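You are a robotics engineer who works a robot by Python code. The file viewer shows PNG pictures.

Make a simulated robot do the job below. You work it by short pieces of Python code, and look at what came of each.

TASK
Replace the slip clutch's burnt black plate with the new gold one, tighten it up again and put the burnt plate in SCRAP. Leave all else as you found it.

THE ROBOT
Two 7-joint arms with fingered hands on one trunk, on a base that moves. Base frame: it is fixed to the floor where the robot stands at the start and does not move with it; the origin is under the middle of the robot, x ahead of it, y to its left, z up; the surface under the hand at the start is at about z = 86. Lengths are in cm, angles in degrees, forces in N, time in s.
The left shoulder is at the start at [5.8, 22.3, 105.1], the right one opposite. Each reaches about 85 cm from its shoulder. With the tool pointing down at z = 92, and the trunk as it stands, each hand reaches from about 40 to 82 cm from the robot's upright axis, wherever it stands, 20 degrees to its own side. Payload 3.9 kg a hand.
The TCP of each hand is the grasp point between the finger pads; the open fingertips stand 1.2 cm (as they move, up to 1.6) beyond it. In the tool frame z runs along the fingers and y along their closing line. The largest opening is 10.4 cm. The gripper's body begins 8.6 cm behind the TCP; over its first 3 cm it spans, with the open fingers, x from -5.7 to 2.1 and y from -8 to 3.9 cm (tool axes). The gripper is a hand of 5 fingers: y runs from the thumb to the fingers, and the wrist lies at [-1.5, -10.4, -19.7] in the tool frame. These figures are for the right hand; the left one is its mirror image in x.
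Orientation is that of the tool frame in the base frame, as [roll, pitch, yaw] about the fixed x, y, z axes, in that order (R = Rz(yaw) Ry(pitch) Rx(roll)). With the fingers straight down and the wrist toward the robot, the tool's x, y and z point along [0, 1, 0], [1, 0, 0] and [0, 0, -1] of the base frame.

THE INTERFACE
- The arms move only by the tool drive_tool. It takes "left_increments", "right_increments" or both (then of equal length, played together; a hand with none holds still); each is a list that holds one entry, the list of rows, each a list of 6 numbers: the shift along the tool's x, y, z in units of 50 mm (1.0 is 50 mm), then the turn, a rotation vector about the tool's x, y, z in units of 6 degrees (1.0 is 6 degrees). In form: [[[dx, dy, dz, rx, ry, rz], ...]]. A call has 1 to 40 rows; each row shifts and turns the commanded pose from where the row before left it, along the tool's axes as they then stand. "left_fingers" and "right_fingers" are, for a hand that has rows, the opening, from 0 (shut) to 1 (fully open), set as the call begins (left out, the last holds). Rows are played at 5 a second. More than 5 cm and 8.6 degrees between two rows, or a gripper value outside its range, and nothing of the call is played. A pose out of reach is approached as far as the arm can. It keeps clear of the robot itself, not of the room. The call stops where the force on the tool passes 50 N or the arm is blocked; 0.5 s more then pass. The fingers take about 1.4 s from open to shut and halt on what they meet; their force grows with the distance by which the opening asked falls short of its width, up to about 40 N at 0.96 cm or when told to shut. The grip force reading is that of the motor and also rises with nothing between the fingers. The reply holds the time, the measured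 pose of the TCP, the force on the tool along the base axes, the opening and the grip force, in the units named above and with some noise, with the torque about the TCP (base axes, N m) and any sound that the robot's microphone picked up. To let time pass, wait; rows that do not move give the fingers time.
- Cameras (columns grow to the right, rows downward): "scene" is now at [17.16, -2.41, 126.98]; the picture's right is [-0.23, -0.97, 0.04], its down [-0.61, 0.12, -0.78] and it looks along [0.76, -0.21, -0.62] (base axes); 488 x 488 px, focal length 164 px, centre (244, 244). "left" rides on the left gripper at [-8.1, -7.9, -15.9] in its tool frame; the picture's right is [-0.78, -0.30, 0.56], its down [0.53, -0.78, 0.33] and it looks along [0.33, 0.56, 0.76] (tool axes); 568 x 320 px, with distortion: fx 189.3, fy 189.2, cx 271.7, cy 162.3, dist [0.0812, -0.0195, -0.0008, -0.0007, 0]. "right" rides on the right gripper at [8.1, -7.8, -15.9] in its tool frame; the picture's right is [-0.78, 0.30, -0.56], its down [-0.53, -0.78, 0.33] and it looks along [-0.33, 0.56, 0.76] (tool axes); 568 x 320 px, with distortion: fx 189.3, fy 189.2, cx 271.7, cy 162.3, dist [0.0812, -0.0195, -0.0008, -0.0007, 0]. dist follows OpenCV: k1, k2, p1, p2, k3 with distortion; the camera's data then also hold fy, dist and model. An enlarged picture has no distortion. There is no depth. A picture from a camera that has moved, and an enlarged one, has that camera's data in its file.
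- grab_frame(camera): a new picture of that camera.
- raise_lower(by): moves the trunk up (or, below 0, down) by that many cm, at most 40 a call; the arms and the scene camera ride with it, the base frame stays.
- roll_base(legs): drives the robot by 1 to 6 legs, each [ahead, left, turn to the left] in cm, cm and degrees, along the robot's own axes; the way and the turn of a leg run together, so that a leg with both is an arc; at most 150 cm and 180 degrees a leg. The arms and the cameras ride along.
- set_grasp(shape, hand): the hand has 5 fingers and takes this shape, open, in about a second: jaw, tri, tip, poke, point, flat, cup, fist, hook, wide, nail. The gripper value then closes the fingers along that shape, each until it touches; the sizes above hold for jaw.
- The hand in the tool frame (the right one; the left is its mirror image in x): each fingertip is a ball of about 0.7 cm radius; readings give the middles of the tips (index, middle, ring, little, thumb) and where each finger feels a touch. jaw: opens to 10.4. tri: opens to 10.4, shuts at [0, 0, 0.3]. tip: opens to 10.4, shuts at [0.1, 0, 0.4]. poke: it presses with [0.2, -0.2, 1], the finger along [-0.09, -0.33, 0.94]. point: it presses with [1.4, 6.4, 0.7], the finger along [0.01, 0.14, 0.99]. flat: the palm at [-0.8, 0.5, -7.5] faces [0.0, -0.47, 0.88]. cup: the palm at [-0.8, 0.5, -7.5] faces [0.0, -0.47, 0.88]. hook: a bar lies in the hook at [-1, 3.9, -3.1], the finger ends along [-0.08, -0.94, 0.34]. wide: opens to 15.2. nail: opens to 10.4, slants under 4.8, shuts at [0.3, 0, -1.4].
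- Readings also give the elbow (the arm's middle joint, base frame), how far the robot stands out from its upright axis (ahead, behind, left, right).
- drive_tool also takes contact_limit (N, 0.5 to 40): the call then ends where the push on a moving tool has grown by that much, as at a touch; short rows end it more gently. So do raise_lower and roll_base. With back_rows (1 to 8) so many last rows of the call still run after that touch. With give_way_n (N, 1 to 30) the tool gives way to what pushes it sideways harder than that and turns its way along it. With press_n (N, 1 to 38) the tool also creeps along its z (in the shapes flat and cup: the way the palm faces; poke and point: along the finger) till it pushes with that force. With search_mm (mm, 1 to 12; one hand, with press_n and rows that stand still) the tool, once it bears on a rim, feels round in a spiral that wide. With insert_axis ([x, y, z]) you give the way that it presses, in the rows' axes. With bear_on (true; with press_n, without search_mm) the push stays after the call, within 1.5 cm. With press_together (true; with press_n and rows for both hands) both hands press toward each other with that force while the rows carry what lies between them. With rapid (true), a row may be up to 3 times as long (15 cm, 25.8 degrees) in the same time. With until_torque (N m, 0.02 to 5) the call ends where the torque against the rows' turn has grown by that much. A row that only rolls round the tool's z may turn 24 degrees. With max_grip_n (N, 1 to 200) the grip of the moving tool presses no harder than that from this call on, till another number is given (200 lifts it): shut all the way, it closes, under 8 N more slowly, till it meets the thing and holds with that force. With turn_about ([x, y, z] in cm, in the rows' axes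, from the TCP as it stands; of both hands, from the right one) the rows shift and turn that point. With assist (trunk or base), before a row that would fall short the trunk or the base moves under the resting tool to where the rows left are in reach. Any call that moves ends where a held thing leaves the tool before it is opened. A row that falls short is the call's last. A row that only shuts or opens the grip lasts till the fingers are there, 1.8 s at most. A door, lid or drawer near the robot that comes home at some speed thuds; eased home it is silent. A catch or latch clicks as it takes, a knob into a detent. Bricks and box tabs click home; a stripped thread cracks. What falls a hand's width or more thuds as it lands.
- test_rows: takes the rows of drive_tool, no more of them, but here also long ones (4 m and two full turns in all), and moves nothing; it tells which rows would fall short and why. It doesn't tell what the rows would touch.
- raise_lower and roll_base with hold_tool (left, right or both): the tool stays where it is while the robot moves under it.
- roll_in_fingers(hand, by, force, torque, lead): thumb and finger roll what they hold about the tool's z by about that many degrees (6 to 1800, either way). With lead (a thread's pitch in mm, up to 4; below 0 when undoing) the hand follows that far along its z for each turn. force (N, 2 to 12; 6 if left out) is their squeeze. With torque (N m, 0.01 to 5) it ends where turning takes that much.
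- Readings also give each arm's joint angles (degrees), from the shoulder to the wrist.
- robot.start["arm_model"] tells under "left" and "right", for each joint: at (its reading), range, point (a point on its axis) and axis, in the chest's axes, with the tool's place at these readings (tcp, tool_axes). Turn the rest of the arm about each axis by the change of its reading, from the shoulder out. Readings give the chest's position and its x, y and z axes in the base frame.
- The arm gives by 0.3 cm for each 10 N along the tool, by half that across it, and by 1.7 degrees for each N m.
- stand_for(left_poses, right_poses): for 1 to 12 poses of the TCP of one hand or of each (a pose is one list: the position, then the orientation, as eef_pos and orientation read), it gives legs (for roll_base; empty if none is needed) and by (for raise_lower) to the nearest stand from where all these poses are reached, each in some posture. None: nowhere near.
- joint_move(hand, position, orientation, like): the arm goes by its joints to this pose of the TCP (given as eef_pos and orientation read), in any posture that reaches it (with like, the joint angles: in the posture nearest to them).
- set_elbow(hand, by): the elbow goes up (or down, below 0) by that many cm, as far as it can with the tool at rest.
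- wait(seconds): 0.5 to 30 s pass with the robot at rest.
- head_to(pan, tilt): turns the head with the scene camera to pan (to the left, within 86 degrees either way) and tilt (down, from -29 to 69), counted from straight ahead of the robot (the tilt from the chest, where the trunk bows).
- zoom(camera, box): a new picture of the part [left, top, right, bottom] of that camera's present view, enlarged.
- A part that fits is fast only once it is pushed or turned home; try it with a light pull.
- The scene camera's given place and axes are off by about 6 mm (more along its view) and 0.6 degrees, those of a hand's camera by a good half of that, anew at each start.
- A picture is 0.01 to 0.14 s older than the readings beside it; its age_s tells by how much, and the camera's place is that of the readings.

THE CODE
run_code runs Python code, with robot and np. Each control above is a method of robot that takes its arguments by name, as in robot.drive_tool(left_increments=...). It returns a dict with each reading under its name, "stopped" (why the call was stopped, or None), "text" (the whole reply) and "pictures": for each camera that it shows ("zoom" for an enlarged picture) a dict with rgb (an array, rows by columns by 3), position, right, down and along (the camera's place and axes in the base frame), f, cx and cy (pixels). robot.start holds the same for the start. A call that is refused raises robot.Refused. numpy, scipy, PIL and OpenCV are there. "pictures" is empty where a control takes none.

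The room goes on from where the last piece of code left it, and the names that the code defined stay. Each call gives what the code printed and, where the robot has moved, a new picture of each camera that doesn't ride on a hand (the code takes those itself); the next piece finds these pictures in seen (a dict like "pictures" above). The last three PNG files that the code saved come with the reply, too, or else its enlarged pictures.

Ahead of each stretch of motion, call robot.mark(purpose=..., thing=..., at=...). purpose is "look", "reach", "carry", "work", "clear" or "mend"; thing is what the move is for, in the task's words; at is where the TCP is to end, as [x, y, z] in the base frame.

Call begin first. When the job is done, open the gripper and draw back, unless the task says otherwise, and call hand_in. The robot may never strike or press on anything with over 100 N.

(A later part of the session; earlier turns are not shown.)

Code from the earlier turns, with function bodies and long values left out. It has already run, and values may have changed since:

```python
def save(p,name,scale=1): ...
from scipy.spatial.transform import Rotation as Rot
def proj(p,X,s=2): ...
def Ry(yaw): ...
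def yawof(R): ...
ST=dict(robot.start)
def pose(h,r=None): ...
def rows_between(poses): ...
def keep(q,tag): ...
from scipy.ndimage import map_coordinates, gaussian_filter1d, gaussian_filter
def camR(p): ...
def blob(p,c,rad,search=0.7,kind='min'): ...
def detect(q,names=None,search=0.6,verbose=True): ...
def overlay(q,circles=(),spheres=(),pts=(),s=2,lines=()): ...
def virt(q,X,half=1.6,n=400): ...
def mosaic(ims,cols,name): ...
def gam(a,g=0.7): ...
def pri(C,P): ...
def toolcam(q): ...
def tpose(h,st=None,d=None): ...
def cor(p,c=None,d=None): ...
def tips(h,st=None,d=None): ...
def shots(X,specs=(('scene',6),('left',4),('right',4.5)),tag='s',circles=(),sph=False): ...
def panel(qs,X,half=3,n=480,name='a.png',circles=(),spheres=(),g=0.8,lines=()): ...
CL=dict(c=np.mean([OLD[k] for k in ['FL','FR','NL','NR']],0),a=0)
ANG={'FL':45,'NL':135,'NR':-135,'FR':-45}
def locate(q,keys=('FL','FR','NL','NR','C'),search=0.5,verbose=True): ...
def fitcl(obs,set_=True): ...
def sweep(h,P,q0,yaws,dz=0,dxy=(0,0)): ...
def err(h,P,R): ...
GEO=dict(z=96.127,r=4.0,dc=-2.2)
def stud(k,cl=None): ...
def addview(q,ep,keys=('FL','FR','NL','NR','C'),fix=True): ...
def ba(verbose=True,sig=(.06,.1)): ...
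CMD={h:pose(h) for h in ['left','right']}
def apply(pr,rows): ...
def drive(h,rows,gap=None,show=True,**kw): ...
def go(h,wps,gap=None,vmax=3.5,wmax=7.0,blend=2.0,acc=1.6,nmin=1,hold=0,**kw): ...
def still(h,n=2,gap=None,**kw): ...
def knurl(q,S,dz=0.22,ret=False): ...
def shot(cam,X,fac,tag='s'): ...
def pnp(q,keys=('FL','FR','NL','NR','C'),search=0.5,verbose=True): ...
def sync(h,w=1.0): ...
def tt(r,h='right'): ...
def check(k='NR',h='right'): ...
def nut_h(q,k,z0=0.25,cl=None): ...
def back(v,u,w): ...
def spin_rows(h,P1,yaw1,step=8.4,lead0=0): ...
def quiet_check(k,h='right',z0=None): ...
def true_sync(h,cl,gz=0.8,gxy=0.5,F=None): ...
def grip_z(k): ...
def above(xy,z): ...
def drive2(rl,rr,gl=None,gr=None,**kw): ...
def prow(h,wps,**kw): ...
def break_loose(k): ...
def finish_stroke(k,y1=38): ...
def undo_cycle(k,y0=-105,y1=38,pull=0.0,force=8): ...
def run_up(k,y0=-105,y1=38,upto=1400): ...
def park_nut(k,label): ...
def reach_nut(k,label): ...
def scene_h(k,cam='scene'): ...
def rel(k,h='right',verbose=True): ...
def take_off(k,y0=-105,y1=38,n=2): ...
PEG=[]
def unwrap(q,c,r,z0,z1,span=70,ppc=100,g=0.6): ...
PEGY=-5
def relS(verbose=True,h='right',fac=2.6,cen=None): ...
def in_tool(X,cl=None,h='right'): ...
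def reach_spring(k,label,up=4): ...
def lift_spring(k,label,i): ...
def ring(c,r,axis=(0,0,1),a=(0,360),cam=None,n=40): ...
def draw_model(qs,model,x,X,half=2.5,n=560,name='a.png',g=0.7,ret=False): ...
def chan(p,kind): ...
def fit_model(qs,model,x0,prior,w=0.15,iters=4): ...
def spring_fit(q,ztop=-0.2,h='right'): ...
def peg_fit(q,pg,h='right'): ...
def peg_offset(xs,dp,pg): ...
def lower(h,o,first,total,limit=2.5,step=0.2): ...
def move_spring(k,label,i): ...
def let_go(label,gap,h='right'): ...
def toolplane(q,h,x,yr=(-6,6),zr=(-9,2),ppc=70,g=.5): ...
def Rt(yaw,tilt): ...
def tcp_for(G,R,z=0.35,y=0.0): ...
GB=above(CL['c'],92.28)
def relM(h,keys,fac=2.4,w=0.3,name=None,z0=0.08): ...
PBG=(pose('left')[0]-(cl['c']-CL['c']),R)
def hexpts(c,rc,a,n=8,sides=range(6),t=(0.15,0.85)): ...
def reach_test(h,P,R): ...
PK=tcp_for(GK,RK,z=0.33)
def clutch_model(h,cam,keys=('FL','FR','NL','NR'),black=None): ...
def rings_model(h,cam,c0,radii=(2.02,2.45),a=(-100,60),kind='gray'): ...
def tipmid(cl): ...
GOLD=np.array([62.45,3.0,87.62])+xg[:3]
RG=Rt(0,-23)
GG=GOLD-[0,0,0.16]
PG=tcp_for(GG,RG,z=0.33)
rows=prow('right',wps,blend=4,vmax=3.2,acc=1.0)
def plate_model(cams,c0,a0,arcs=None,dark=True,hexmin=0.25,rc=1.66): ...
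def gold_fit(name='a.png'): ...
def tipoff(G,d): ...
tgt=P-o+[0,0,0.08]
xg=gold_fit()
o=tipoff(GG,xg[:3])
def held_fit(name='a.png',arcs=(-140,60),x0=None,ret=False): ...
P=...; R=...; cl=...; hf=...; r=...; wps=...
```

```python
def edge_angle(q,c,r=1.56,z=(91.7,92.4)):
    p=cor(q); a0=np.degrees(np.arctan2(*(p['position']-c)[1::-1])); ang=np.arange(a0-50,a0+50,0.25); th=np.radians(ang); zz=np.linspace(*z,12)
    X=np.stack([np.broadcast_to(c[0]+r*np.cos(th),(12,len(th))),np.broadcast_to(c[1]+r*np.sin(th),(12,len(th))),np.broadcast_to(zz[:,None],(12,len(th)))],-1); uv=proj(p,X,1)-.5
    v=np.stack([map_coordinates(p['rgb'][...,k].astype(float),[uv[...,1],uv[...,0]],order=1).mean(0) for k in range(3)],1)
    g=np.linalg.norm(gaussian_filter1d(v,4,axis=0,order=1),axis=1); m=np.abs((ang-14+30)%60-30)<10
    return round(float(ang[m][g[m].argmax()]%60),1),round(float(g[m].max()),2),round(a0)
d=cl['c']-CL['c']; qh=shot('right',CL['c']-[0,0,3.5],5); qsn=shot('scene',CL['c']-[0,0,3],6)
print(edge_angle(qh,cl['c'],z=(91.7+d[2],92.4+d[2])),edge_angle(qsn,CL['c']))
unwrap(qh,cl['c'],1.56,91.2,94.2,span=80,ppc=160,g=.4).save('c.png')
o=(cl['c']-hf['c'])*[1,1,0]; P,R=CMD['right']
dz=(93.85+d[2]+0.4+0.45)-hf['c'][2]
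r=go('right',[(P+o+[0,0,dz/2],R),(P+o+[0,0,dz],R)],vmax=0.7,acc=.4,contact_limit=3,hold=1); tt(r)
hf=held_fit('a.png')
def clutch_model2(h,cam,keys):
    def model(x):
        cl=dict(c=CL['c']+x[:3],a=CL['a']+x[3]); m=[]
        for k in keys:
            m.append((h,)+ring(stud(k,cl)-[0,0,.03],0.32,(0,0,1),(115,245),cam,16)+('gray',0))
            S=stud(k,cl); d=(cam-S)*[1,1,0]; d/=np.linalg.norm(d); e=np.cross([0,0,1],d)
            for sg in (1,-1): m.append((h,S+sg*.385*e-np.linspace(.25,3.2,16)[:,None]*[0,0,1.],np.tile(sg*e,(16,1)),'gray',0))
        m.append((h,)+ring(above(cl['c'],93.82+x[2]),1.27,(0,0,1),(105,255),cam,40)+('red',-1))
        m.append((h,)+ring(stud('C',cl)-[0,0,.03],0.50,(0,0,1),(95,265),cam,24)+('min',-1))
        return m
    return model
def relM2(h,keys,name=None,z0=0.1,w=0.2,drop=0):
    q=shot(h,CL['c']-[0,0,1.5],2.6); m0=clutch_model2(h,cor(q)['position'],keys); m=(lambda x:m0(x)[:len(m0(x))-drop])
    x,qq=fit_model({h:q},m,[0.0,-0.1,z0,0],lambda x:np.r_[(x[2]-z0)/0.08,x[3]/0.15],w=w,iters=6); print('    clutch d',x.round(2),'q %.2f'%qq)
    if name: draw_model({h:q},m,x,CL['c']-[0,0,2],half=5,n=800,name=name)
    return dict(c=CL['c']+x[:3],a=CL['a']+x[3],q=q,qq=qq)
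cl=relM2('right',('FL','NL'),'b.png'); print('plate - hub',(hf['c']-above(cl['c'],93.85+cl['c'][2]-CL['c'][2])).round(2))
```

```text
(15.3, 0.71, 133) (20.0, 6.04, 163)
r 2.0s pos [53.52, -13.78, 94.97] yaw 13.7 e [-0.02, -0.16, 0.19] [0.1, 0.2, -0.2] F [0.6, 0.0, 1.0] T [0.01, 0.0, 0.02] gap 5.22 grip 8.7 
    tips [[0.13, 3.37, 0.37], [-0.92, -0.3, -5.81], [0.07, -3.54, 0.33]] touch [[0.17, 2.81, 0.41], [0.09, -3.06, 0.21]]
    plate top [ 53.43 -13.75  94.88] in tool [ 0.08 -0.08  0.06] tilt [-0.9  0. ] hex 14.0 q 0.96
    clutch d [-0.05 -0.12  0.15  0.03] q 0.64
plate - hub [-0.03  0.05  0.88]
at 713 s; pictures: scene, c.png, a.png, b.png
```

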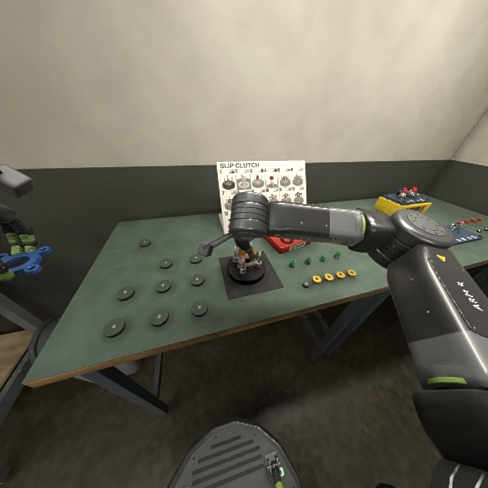

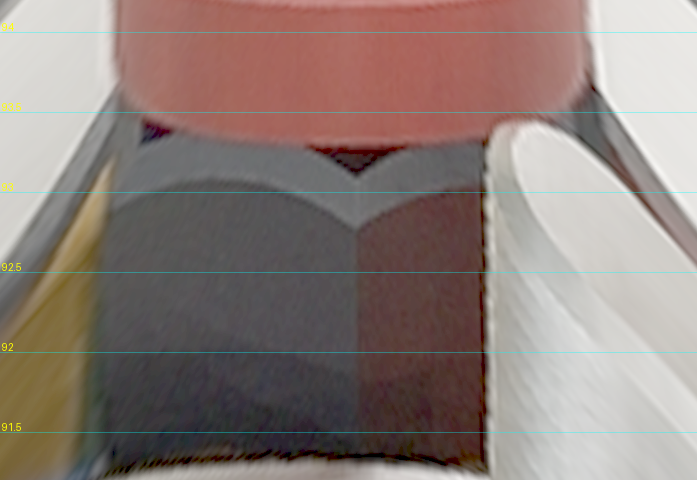

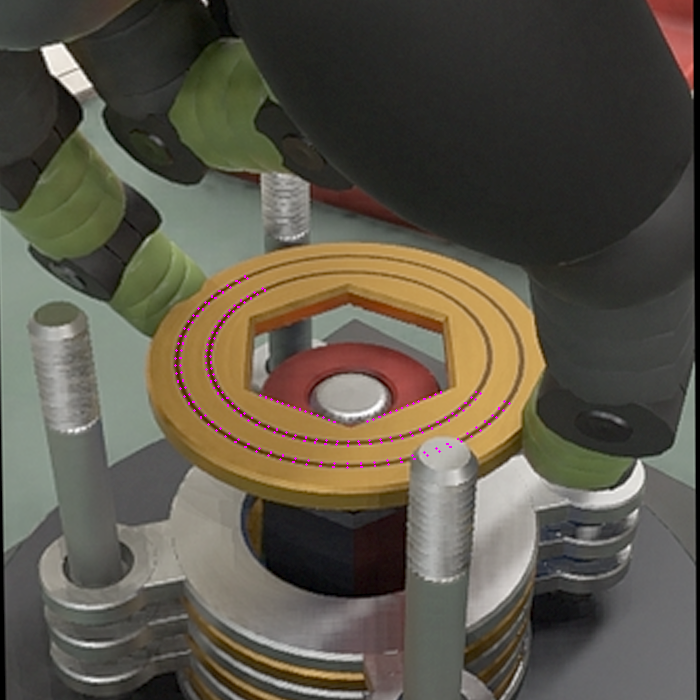

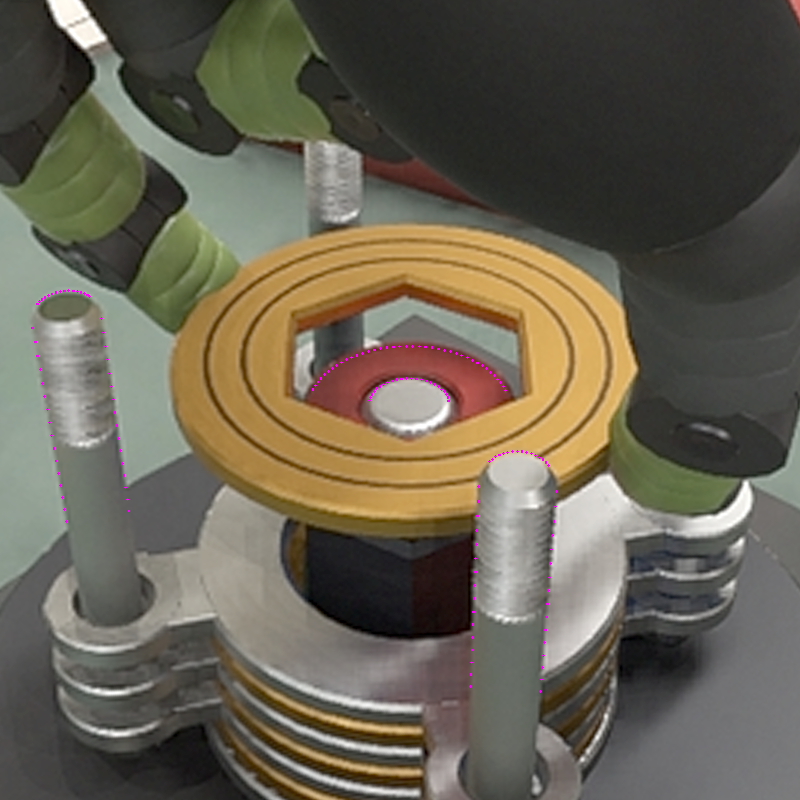

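```python
P,R=CMD['right']; R2=Rot.from_euler('z',0.8,degrees=True).as_matrix()@R; o=np.array([0.03,-0.04,0])
ps=[(P,R),(P+o+[0,0,-.25],R2)]+[(P+o+[0,0,-.25-0.2*(i+1)],R2) for i in range(14)]
r=drive('right',rows_between(ps),contact_limit=3); tt(r)
hf=held_fit('a.png',arcs=(-120,10)); cl=relM2('right',('FL','NL'),None); print('plate top true',hf['c']-(cl['c']-CL['c']))
```

```text
r 3.0s pos [53.49, -13.83, 92.59] yaw 14.3 e [-0.08, -0.17, 0.86] [-0.1, 0.4, -0.4] F [-2.8, -1.5, -0.7] T [0.01, 0.0, -0.02] gap 4.61 grip 7.9 STOP: stopped in row 13 (right hand): the force on the tool changed by as much as was asked; the commanded pose now lies on the row's line, as far along as the tool got
    tips [[0.14, 2.7, 0.26], [-0.92, -0.3, -5.81], [-0.05, -3.37, 0.32]] touch [[0.07, 2.84, 0.3], [-0.03, -2.75, 0.15]]
    plate top [ 53.6  -14.09  92.45] in tool [-0.2   0.04  0.24] tilt [ 5.7 -4.2] hex 31.1 q 0.33
    clutch d [ 0.03 -0.11  0.09 -0.02] q 0.56
plate top true [ 53.574 -13.983  92.357]
at 716 s; pictures: scene, a.png
```

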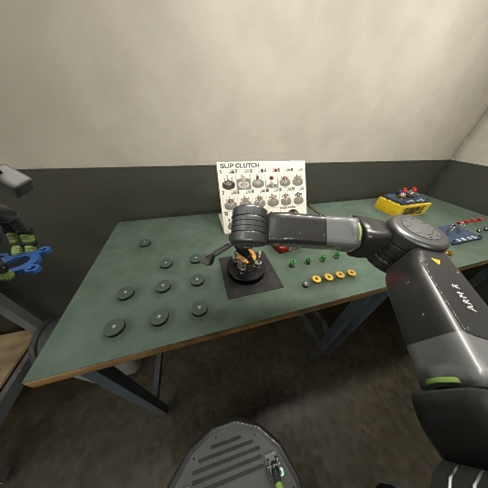

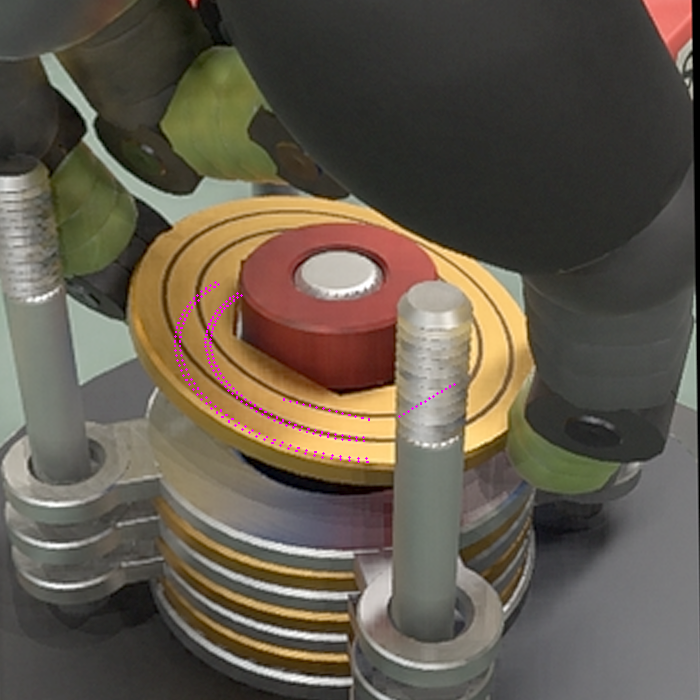

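```python
d=cl['c']-CL['c']; c0=above(cl['c'],93.0+d[2]); q=shot('right',c0,3.2); best=None
for tx,ty,dz in ((0,-12,0),(3,-10,.1),(-3,-14,-.1),(0,-8,.1),(3,-14,0)):
    m=plate_model({'right':cor(q)['position']},c0,14,arcs={'right':(-150,15)},rc=1.68)
    x,qq=fit_model({'right':q},m,[0,0,dz,tx,ty,0,0],lambda x:np.r_[x[:2]/0.1,x[6]/0.02,x[5]/3],w=0.25,iters=7)
    if best is None or qq>best[1]: best=(x,qq)
x,qq=best; print(x.round(2),qq,'top true z',93.0+x[2])
draw_model({'right':q},m,x,c0,half=4.2,n=800)
T=tips('right')-d; print(T[[0,4]])
panel({'scene':shot('scene',c0,6)},c0,half=4.5,n=800,g=0.6,name='c.png')
```

```text
[ -0.04  -0.03   0.15   6.75 -11.35  -0.56   0.  ] 0.9605263157894737 top true z 93.14601250769365
[[ 56.069 -13.027  92.191]
 [ 50.238 -14.723  92.249]]
at 716 s; pictures: a.png, c.png
```

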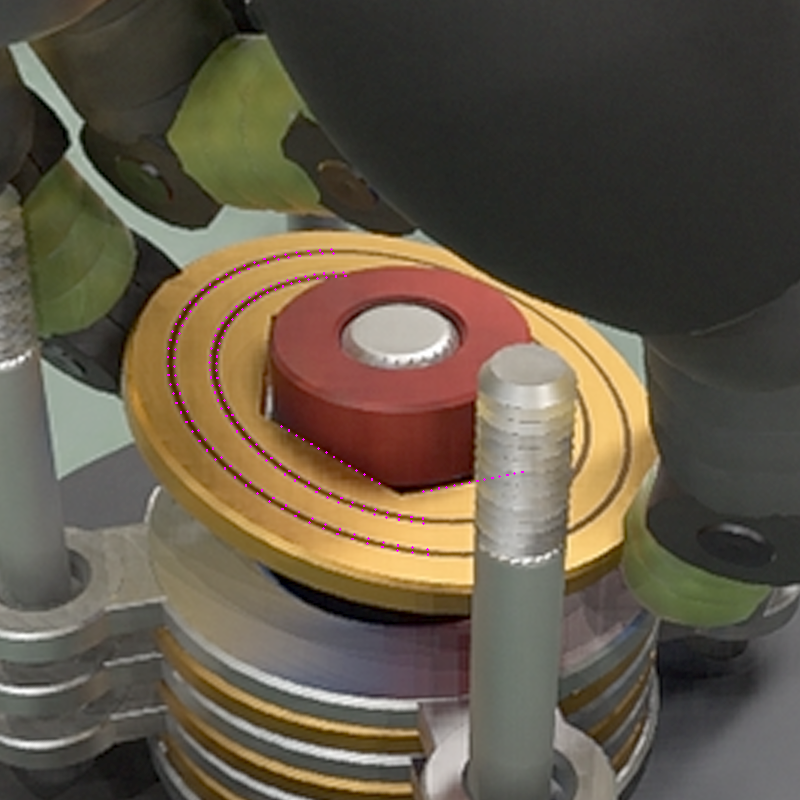

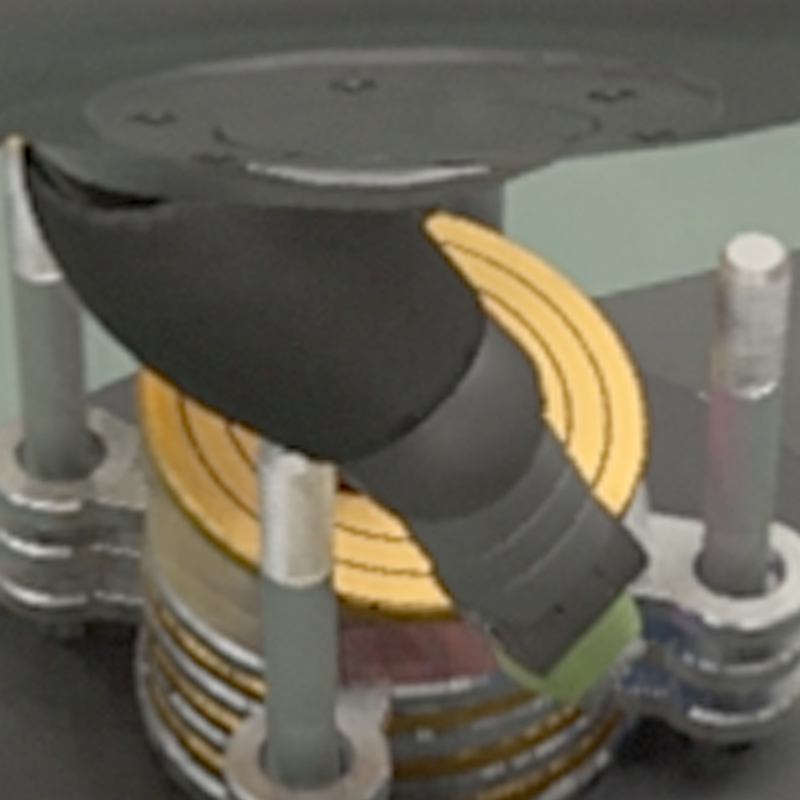

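```python
robot.mark(purpose='mend',thing='new gold plate',at=[float(x) for x in PK])
r=drive('right',[[0.]*6]*3,gap=6.7); tt(r)
def seat_fit(name='a.png',inits=None):
    cl=relM2('right',('FL','NL'),None); d=cl['c']-CL['c']; best=None; q=shot('right',above(cl['c'],92.5),3.2)
    for z,tx,ty in inits or ((91.87,0,0),(92.3,0,0),(92.7,0,0),(93.2,0,0),(93.1,4,-7),(92.6,4,-7),(92.2,4,-7)):
        c0=above(cl['c'],z+d[2]); m=plate_model({'right':cor(q)['position']},c0,14,arcs={'right':(-130,15)},rc=1.68)
        x,qq=fit_model({'right':q},m,[0,0,0,tx,ty,0,0],lambda x:np.r_[x[:2]/0.05,x[6]/0.02,x[5]/2],w=0.2,iters=6)
        if best is None or qq>best[1]: best=(x,qq,z,m,c0)
    x,qq,z,m,c0=best; print('    plate off',x[:2].round(2),'top z %.2f'%(z+x[2]),'tilt',x[3:5].round(1),'hex %.1f'%(14+x[5]),'q %.2f'%qq)
    draw_model({'right':q},m,x,c0,half=4.5,n=800,name=name); return cl,z+x[2],x
cl,zt,x=seat_fit()
```

```text
r 1.7s pos [53.69, -13.77, 92.72] yaw 14.4 e [0.2, 0.06, 0.13] [-0.0, -0.0, 0.1] F [-0.84, -0.09, -0.45] T [-0.01, 0.0, -0.01] gap 6.56 grip 0.0 
    tips [[-0.03, 3.9, 0.42], [-0.88, -0.47, -4.64], [0.02, -4.19, 0.25]] touch []
    clutch d [ 0.   -0.11  0.13  0.  ] q 0.59
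    plate off [-0.04 -0.04] top z 92.59 tilt [ 8.5 -9.5] hex 13.9 q 0.94
at 718 s; pictures: scene, a.png
```

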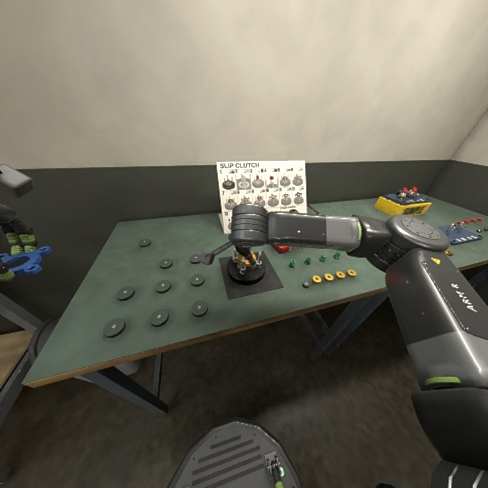

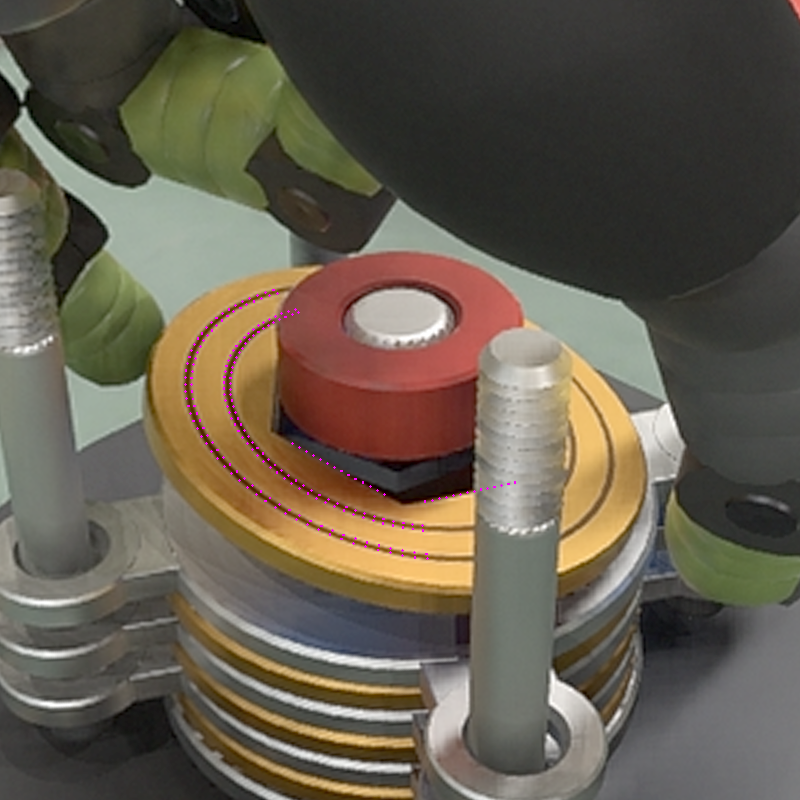

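```python
m=tipmid(cl); P,R=CMD['right']; up=above(CL['c'],94.05)-m
r=go('right',[(P+up,R)],vmax=0.8,acc=.5,contact_limit=4)
robot.mark(purpose='work',thing='new gold plate',at=[float(x) for x in PK+[0,0,.5]])
r=drive('right',[[0.]*6],gap=3.9); tt(r)
P,R=CMD['right']; ps=[(P-[0,0,0.15*i],R) for i in range(13)]
r=drive('right',rows_between(ps),contact_limit=6); tt(r); print(r.get('right_touch'))
cl,zt,x=seat_fit(); m=tipmid(cl)
```

```text
tips [ 57.51 -12.87  92.19] [ 49.65 -14.78  92.38] mid off [ 0.14 -0.12 92.28]
r 1.9s pos [53.52, -13.58, 94.35] yaw 14.3 e [0.17, 0.13, -0.01] [0.0, 0.0, 0.0] F [-0.6, -0.3, -0.6] T [0.02, 0.03, 0.02] gap 6.56 grip 0.0 
r 1.6s pos [53.52, -13.58, 94.35] yaw 14.4 e [0.17, 0.13, -0.01] [0.0, -0.0, 0.1] F [-0.14, -0.03, 0.09] T [-0.01, 0.04, -0.01] gap 3.78 grip 0.0 
    tips [[-0.02, 2.57, 0.31], [-0.88, -0.47, -4.64], [-0.03, -2.64, 0.34]] touch []
r 2.9s pos [53.43, -13.47, 93.25] yaw 14.4 e [0.08, 0.24, 0.69] [-0.0, -0.7, 0.1] F [0.0, -0.6, 3.2] T [-0.01, -0.07, -0.07] gap 3.66 grip 0.0 STOP: stopped in row 12 (right hand): the force on the tool changed by as much as was asked; the commanded pose now lies on the row's line, as far along as the tool got
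    tips [[0.03, 2.67, 0.36], [-0.88, -0.47, -4.64], [-0.03, -2.64, 0.34]] touch [[0.33, 2.85, 1.28]]
[[0.33, 2.85, 1.28], None, None, None, None]
    clutch d [-0.01 -0.03  0.12  0.02] q 0.57
    plate off [0.03 0.05] top z 91.92 tilt [-0.6  0.6] hex 13.9 q 0.96
    tips [ 56.06 -12.88  92.8 ] [ 50.93 -14.25  92.81] mid off [ 0.06  0.13 92.81]
at 724 s; pictures: scene, a.png
```

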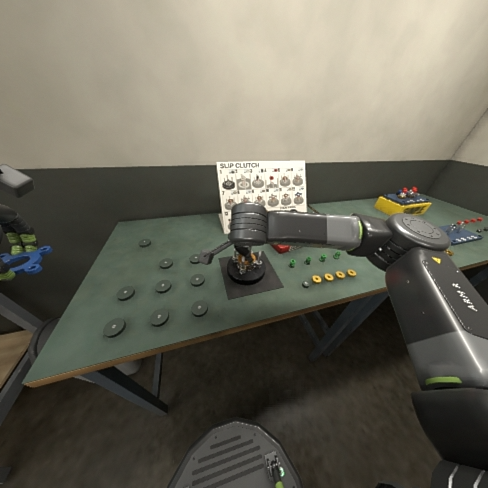

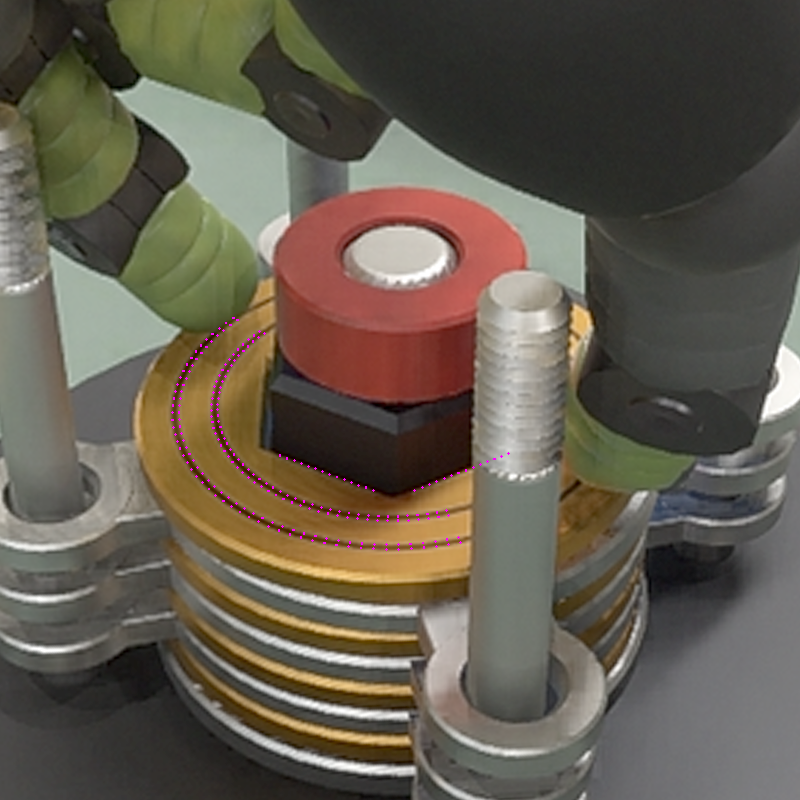

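```python
robot.mark(purpose='carry',thing='blue pressure plate',at=[float(x) for x in PBG[0]])
P,R=CMD['right']; RS=Ry(PEGY)
rr=prow('right',[(P+[0,0,7],R),(np.array([53,-32,100.]),Rt(3,-8)),(above(PEG[3],96),RS)],blend=2.5,vmax=3.2,acc=0.9)
PL,RL=CMD['left']; tgt=PBG[0]+[0.03,0.02,5.6]
rl=[[0.]*6]*4+prow('left',[(np.array([52,6,104.]),RL),(tgt+[0,0,3],RL),(tgt,RL)],blend=3,vmax=3.0,acc=0.7)+[[0.]*6]
n=max(len(rl),len(rr)); print(len(rl),len(rr),robot.test_rows(left_increments=[rl+[[0.]*6]*(n-len(rl))],right_increments=[rr+[[0.]*6]*(n-len(rr))])['text'][:100])
r=drive2(rl,rr); print(r['left_fingertips'],r.get('left_touch'),r['left_grasp_force'])
def blue_model(h,cam,c0,a0,ears,ringarc=(-60,150)):
    def model(x):
        c=c0+x[:3]; Rm=Rot.from_rotvec(np.radians([x[3],x[4],0])).as_matrix(); ax=Rm[:,2]; m=[]
        m.append((h,)+ring(c,1.76+x[6],ax,(-60,60),cam,40)+('blue',1))
        m.append((h,)+ring(c-0.68*ax,1.76+x[6],ax,(120,240),cam,40)+('blue',1))
        for k in ears:
            a=np.radians(a0+x[5]+ANG[k]); e=c+Rm@(GEO['r']*np.array([np.cos(a),np.sin(a),0]))
            m.append((h,)+ring(e,0.54+x[7],ax,(-80,80),cam,20)+('B',1))
            da=(np.degrees(a)-np.degrees(np.arctan2(*(cam-c0)[1::-1]))+180)%360-180
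            if abs(da)>60: m.append((h,)+ring(e-.04*ax,0.9+x[8],ax,(115,245) if abs(da)>150 else ((95,175) if da>0 else (185,265)),cam,20)+('blue',-1))
            else: m.append((h,)+ring(e-.68*ax,0.9+x[8],ax,(-80,80),cam,20)+('blue',-1))
        return m
    return model
_chan2=chan
def chan(p,kind): return p['rgb'][...,2].astype(float) if kind=='B' else _chan2(p,kind)
def blue_fit(name='a.png',ears=('FL','FR','NR')):
    P,R=pose('left'); c0=P+R@np.array([0,-.16,.4])+[0,0,.3]; a0=yawof(R); q=shot('left',c0-[0,0,1],2.3); m=blue_model('left',cor(q)['position'],c0,a0,ears); best=None
    for dz in (0,-.15,.15):
        x,qq=fit_model({'left':q},m,np.r_[0,0,dz,np.zeros(6)],lambda x:np.r_[x[2]/0.15,x[3:5]/4,x[6:]/0.04],w=0.25,iters=7)
        if best is None or qq>best[1]: best=(x,qq)
    x,qq=best; c=c0+x[:3]; print('    blue top',c.round(2),'in tool',(R.T@(c-P)).round(2),'tilt',x[3:5].round(1),'ang %.1f'%(a0+x[5]),x[6:].round(2),'q %.2f'%qq)
    draw_model({'left':q},m,x,c-[0,0,1],half=6,n=900,name=name); return dict(c=c,tilt=x[3:5],a=a0+x[5],q=q,x=x)
bf=blue_fit()
panel({'scene':shot('scene',GB+[0,0,3],6)},GB+[0,0,3],half=6,n=800,g=0.6,name='b.png')
```

```text
26 18 every row is in reach
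left fingertips at the last pose, as now bent (base frame): [[56.7, -13.9, 97.
l pos [ 53.5  -13.75  98.3 ] yaw 14.2 e [-0.04  0.02 -0.15] F [0.7, 1.6, -2.1] gap 4.96 
r pos [ 53.62 -49.97  95.83] yaw -4.6 e [ 0.17  0.01 -0.17] F [0.4, 0.2, 0.7] gap 3.72 
[[-0.98, 3.06, 0.39], [0.91, 3.04, 0.38], [2.54, -0.35, -6.48], [3.67, -0.61, -7.15], [0.0, -3.74, 0.22]] [[-0.71, 2.66, 0.41], [0.76, 2.57, 0.4], None, None, [0.02, -3.07, 0.34]] 9.8
    blue top [ 53.36 -13.85  98.18] in tool [-0.08 -0.16  0.11] tilt [ 2.4 -0.1] ang 14.6 [-0.04 -0.05  0.  ] q 0.88
at 731 s; pictures: scene, a.png, b.png
```

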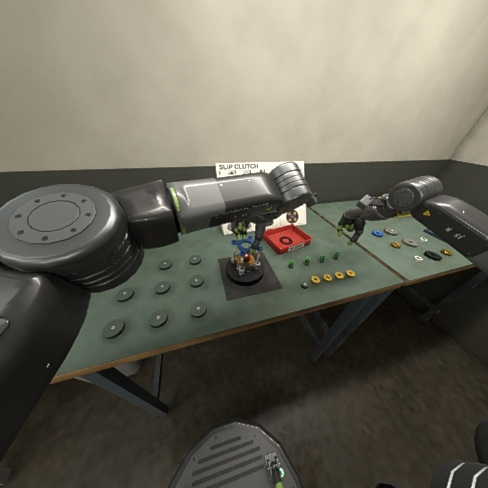

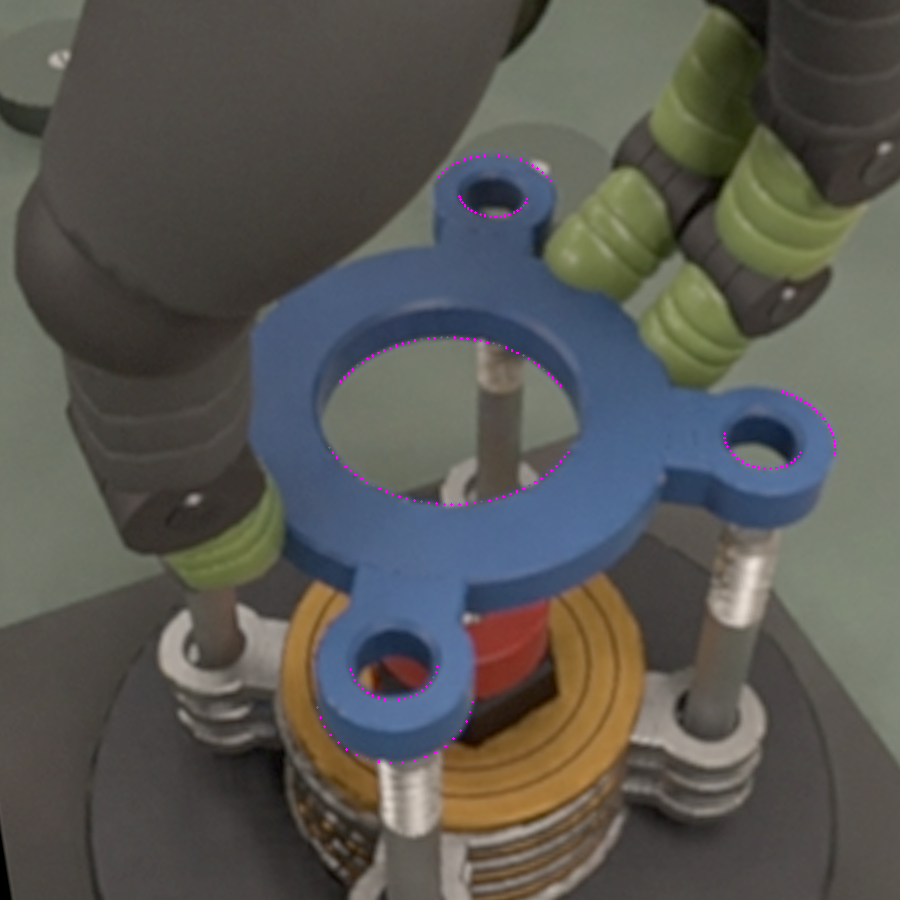

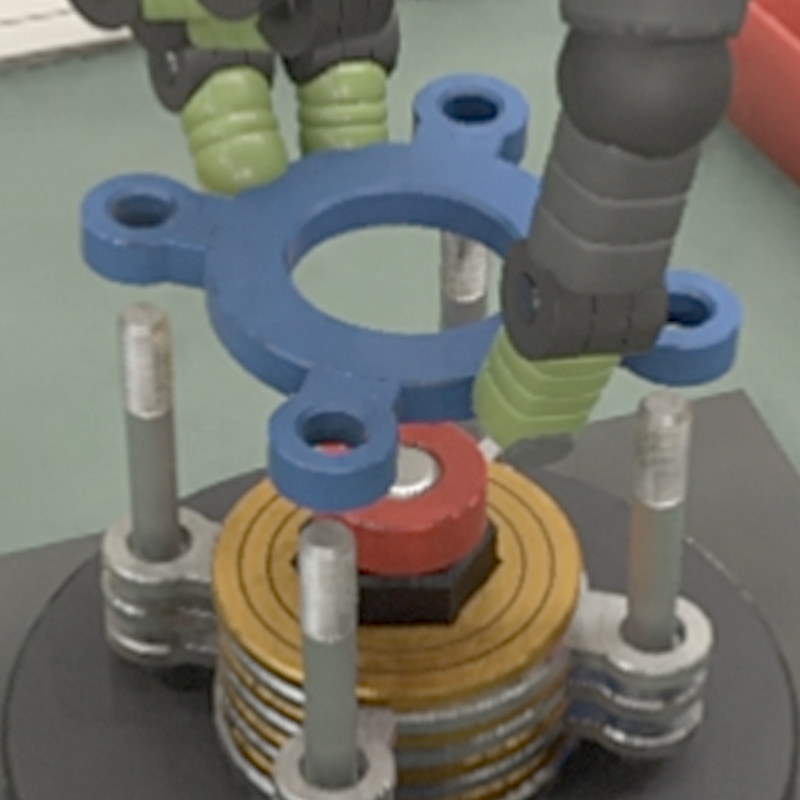

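```python
def stack_model(h,cam,keys,arc,zr=(1.7,3.6)):
    def model(x):
        cl=dict(c=CL['c']+x[:3],a=CL['a']+x[3]); m=[]
        for k in keys:
            S=stud(k,cl); d=(cam-S)*[1,1,0]; d/=np.linalg.norm(d); e=np.cross([0,0,1],d)
            for sg in (1,-1): m.append((h,S+sg*.385*e-np.linspace(*zr,16)[:,None]*[0,0,1.],np.tile(sg*e,(16,1)),'gray',0))
        c=above(cl['c'],91.88+x[2])+np.r_[x[4:6],0]
        for rr_ in (2.02,2.45):
            m.append((h,)+ring(c,rr_-.035,(0,0,1),arc,cam,30)+('R',-1)); m.append((h,)+ring(c,rr_+.035,(0,0,1),arc,cam,30)+('R',1))
        return m
    return model
def left_d(q,name='c.png',zr=(0.9,3.4)):
    m=stack_model('left',cor(q)['position'],('FR','NR'),(10,100),zr)
    x,qq=fit_model({'left':q},m,[0.1,-0.05,0.12,0,0,0],lambda x:np.r_[(x[2]-.12)/0.1,x[3]/0.2,x[4:]/0.03],w=0.25,iters=7); print('    clutch d',x.round(2),'q %.2f'%qq)
    if name: draw_model({'left':q},m,x,CL['c']-[0,0,2],half=6,n=800,name=name)
    return x[:3]
d=left_d(bf['q']); print('left cam: plate - clutch',(bf['c']-d-CL['c']).round(2))
def blue_scene(c0,a0,tilt,name='b.png'):
    q=shot('scene',c0-[0,0,1.5],6); m=blue_model('scene',cor(q)['position'],c0,a0,('FL','NL','FR'))
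    x,qq=fit_model({'scene':q},m,np.r_[0,0,0,tilt,0,-.04,-.05,0],lambda x:np.r_[x[2]/0.03,(x[3:5]-tilt)/0.5,(x[6:]-[-.04,-.05,0])/0.01],w=0.2,iters=6)
    o=locate(q,verbose=False); ds=np.mean([v-stud(k) for k,v in o.items()],0) if o else np.zeros(3)
    print('scene: plate - clutch',(c0+x[:3]-ds-CL['c']).round(2),'ang %.1f'%(a0+x[5]),'tilt',x[3:5].round(1),'q %.2f'%qq,list(o),ds.round(2))
    draw_model({'scene':q},m,x,c0-[0,0,1.5],half=6,n=800,name=name); return c0+x[:3]-ds-CL['c'],a0+x[5]
os_,as_=blue_scene(bf['c']-d,bf['a'],bf['tilt'])
```

```text
clutch d [ 0.09 -0.07  0.14 -0.02  0.   -0.  ] q 0.86
left cam: plate - clutch [-0.24 -0.1   1.93]
scene: plate - clutch [-0.11 -0.06  1.93] ang 14.2 tilt [ 2.3 -0.3] q 0.90 [] [0. 0. 0.]
at 731 s; pictures: c.png, b.png
```

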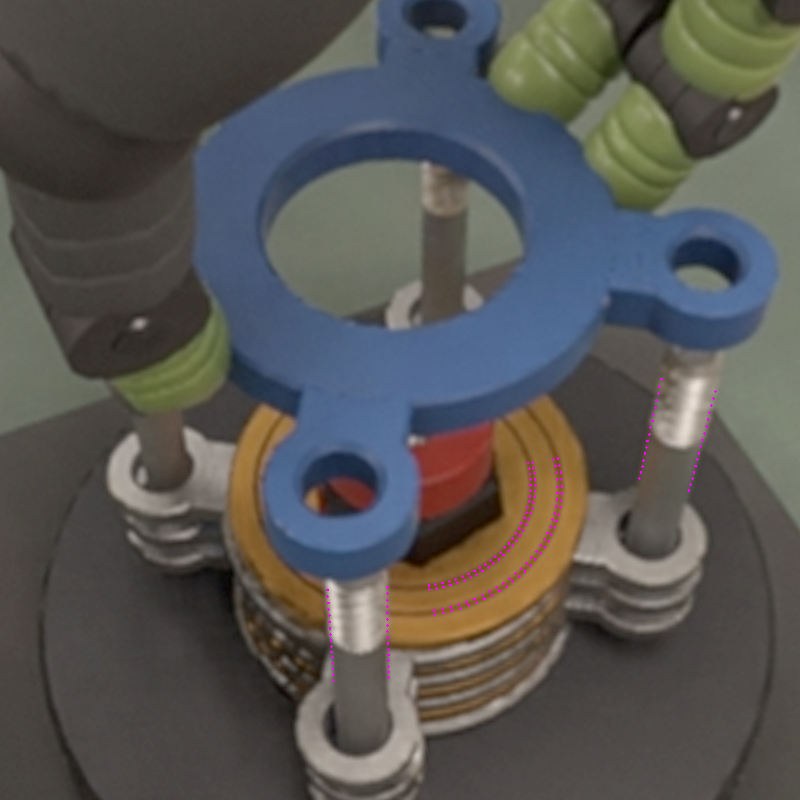

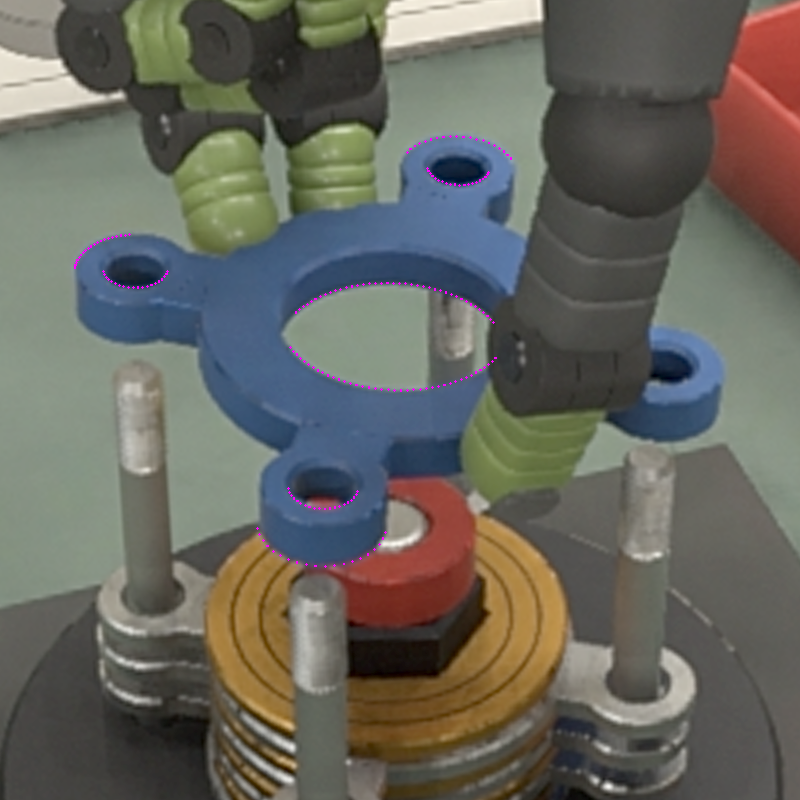

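```python
P,R=CMD['left']; R2=Rot.from_euler('z',-0.5,degrees=True).as_matrix()@R
r=go('left',[(P+[0.2,0.05,-0.8],R2)],vmax=0.35,acc=.25,contact_limit=3,hold=1)
bf=blue_fit(); d=left_d(bf['q'],None); ol=bf['c']-d-CL['c']; print('left cam: plate - clutch',ol.round(2)); os_,as_=blue_scene(bf['c']-d,bf['a'],bf['tilt'])
def combine(ol,os_):
    A=[];b=[]
    for o,cam in ((ol,cor(bf['q'])['position']),(os_,np.array(seen['scene']['position']))):
        v=(CL['c']-cam)[:2]; v/=np.linalg.norm(v); l=np.array([-v[1],v[0]]); A+=[l/0.03,v/0.1]; b+=[l@o[:2]/0.03,v@o[:2]/0.1]
    return np.linalg.lstsq(np.array(A),np.array(b),rcond=None)[0]
print(combine(ol,os_))
```

```text
l 1.3s pos [53.84, -13.81, 97.52] yaw 13.7 e [0.1, -0.09, -0.13] [0.3, 0.2, 0.4] F [0.2, 0.5, -1.9] T [0.0, 0.0, -0.01] gap 4.96 grip 9.8 
    blue top [ 53.72 -13.88  97.36] in tool [-0.07 -0.14  0.15] tilt [ 2.6 -0.1] ang 14.2 [-0.03 -0.06  0.01] q 0.92
    clutch d [ 0.26 -0.15  0.19 -0.06  0.01  0.  ] q 0.79
left cam: plate - clutch [-0.04 -0.05  1.06]
scene: plate - clutch [-0.46  0.18  1.07] ang 13.9 tilt [ 2.4 -0.3] q 0.88 ['NR'] [ 0.51 -0.19  0.  ]
[-0.048  0.046]
at 732 s; pictures: scene, a.png, b.png
```

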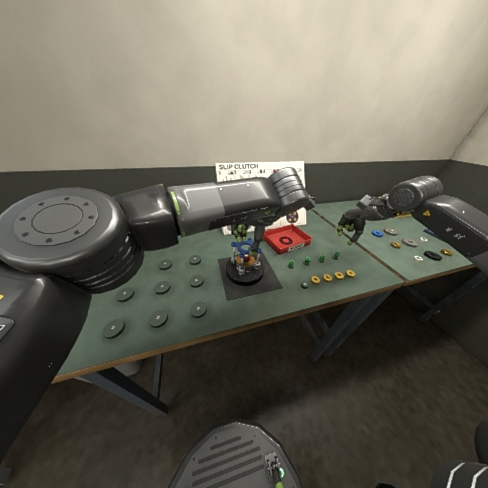

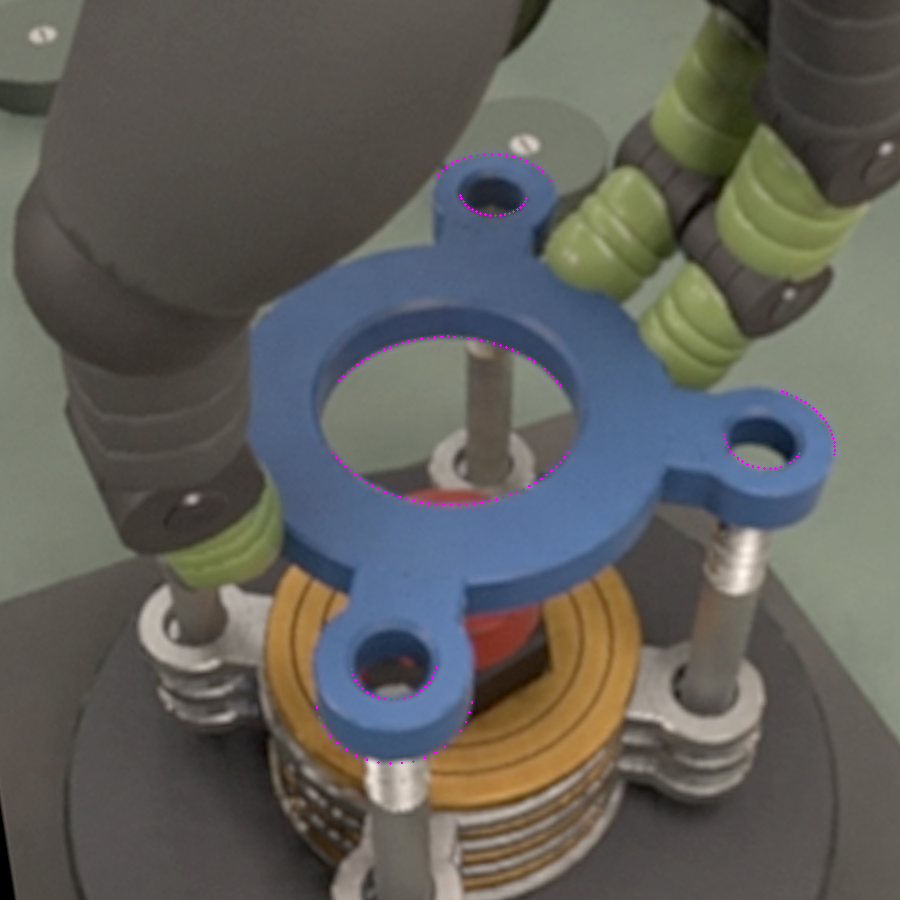

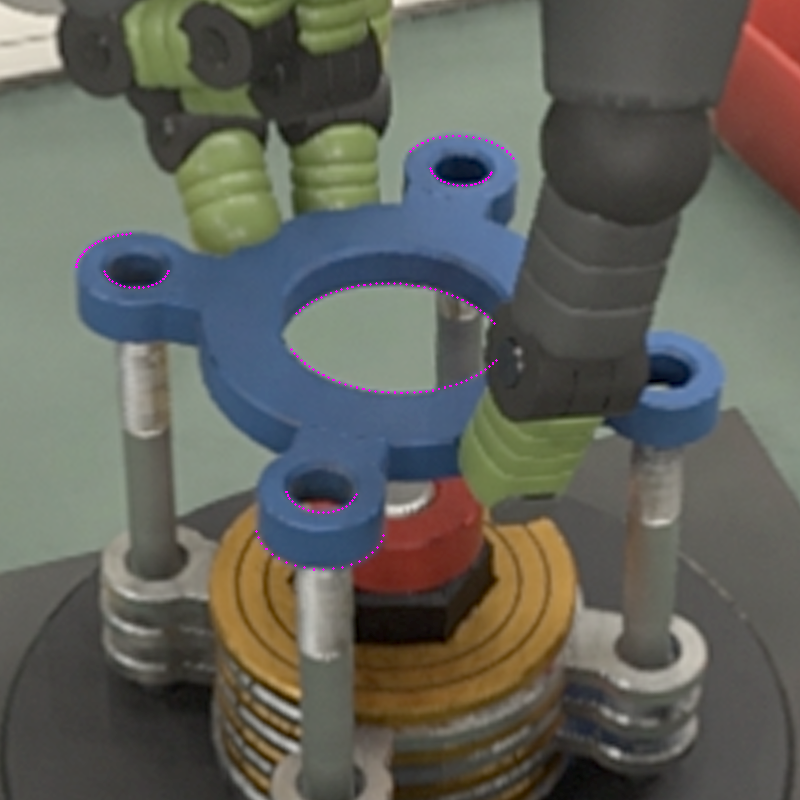

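```python
P,R=CMD['left']; ps=[(P-[0,0,0.16*i],R) for i in range(9)]
r=drive('left',rows_between(ps),contact_limit=2.5); print(r['left_fingertips'],r.get('left_touch'))
bf=blue_fit(); d=left_d(bf['q'],None,zr=(1.6,3.6)); ol=bf['c']-d-CL['c']; print('left cam: plate - clutch',ol.round(2))
```

```text
l 1.9s pos [53.78, -13.73, 96.22] yaw 13.7 e [0.04, -0.01, -0.15] [0.3, 0.2, 0.4] F [0.4, 0.4, -1.2] T [-0.01, 0.03, -0.01] gap 4.96 grip 10.1 
[[-0.98, 3.06, 0.39], [0.91, 3.04, 0.38], [2.54, -0.35, -6.48], [3.67, -0.61, -7.15], [0.0, -3.74, 0.22]] [[-0.67, 2.61, 0.39], [0.71, 2.58, 0.4], None, None, [0.0, -3.0, 0.36]]
    blue top [ 53.65 -13.8   96.06] in tool [-0.07 -0.14  0.15] tilt [ 2.8 -0.3] ang 14.1 [-0.04 -0.02 -0.  ] q 0.86
    clutch d [ 0.15 -0.1   0.21 -0.07  0.01  0.01] q 0.75
left cam: plate - clutch [-0.01 -0.02 -0.26]
at 734 s; pictures: scene, a.png
```

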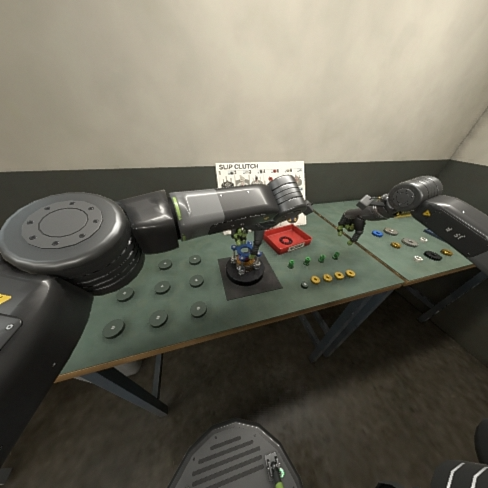

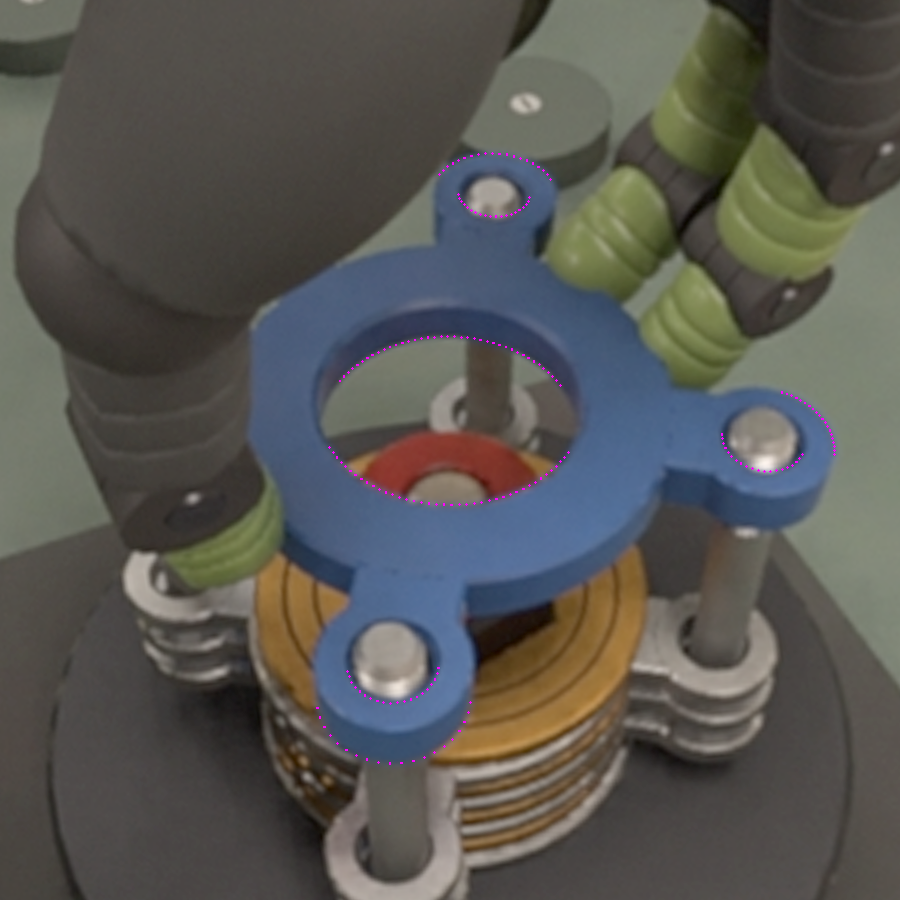

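```python
P,R=CMD['left']; zs=np.r_[0,np.cumsum([.3,.45,.45,.45,.45,.4,.3,.2,.15,.15,.15,.12])]; ps=[(P-[0,0,z],R) for z in zs]
r=drive('left',rows_between(ps),contact_limit=3); print(r['left_fingertips'],r.get('left_touch'))
bf=blue_fit(); c2=relM('left',('FR','NR'),z0=0.18); print('blue top true',bf['c']-(c2['c']-CL['c']))
panel({'scene':shot('scene',GB+[0,0,1],6)},GB+[0,0,1],half=6,n=800,g=0.6,name='b.png')
```

```text
l 3.1s pos [53.64, -13.7, 92.97] yaw 13.7 e [-0.1, 0.02, 0.17] [0.1, 0.1, 0.4] F [0.3, 0.1, -0.6] T [-0.05, 0.02, -0.02] gap 4.97 grip 10.4 STOP: stopped in row 12 (left hand): the force on the tool changed by as much as was asked; the commanded pose now lies on the row's line, as far along as the tool got
[[-0.86, 3.06, 0.37], [0.91, 3.04, 0.38], [2.54, -0.35, -6.48], [3.67, -0.61, -7.15], [0.0, -3.74, 0.22]] [[-0.65, 2.6, 0.49], [0.81, 2.61, 0.24], None, None, [0.02, -3.0, 0.34]]
    blue top [ 53.51 -13.73  92.84] in tool [-0.02 -0.13  0.13] tilt [ 0.  -0.5] ang 14.1 [-0.03 -0.03  0.01] q 0.67
    clutch d [0.05 0.   0.2  0.09] q 0.74
blue top true [ 53.463 -13.731  92.642]
at 737 s; pictures: scene, a.png, b.png
```

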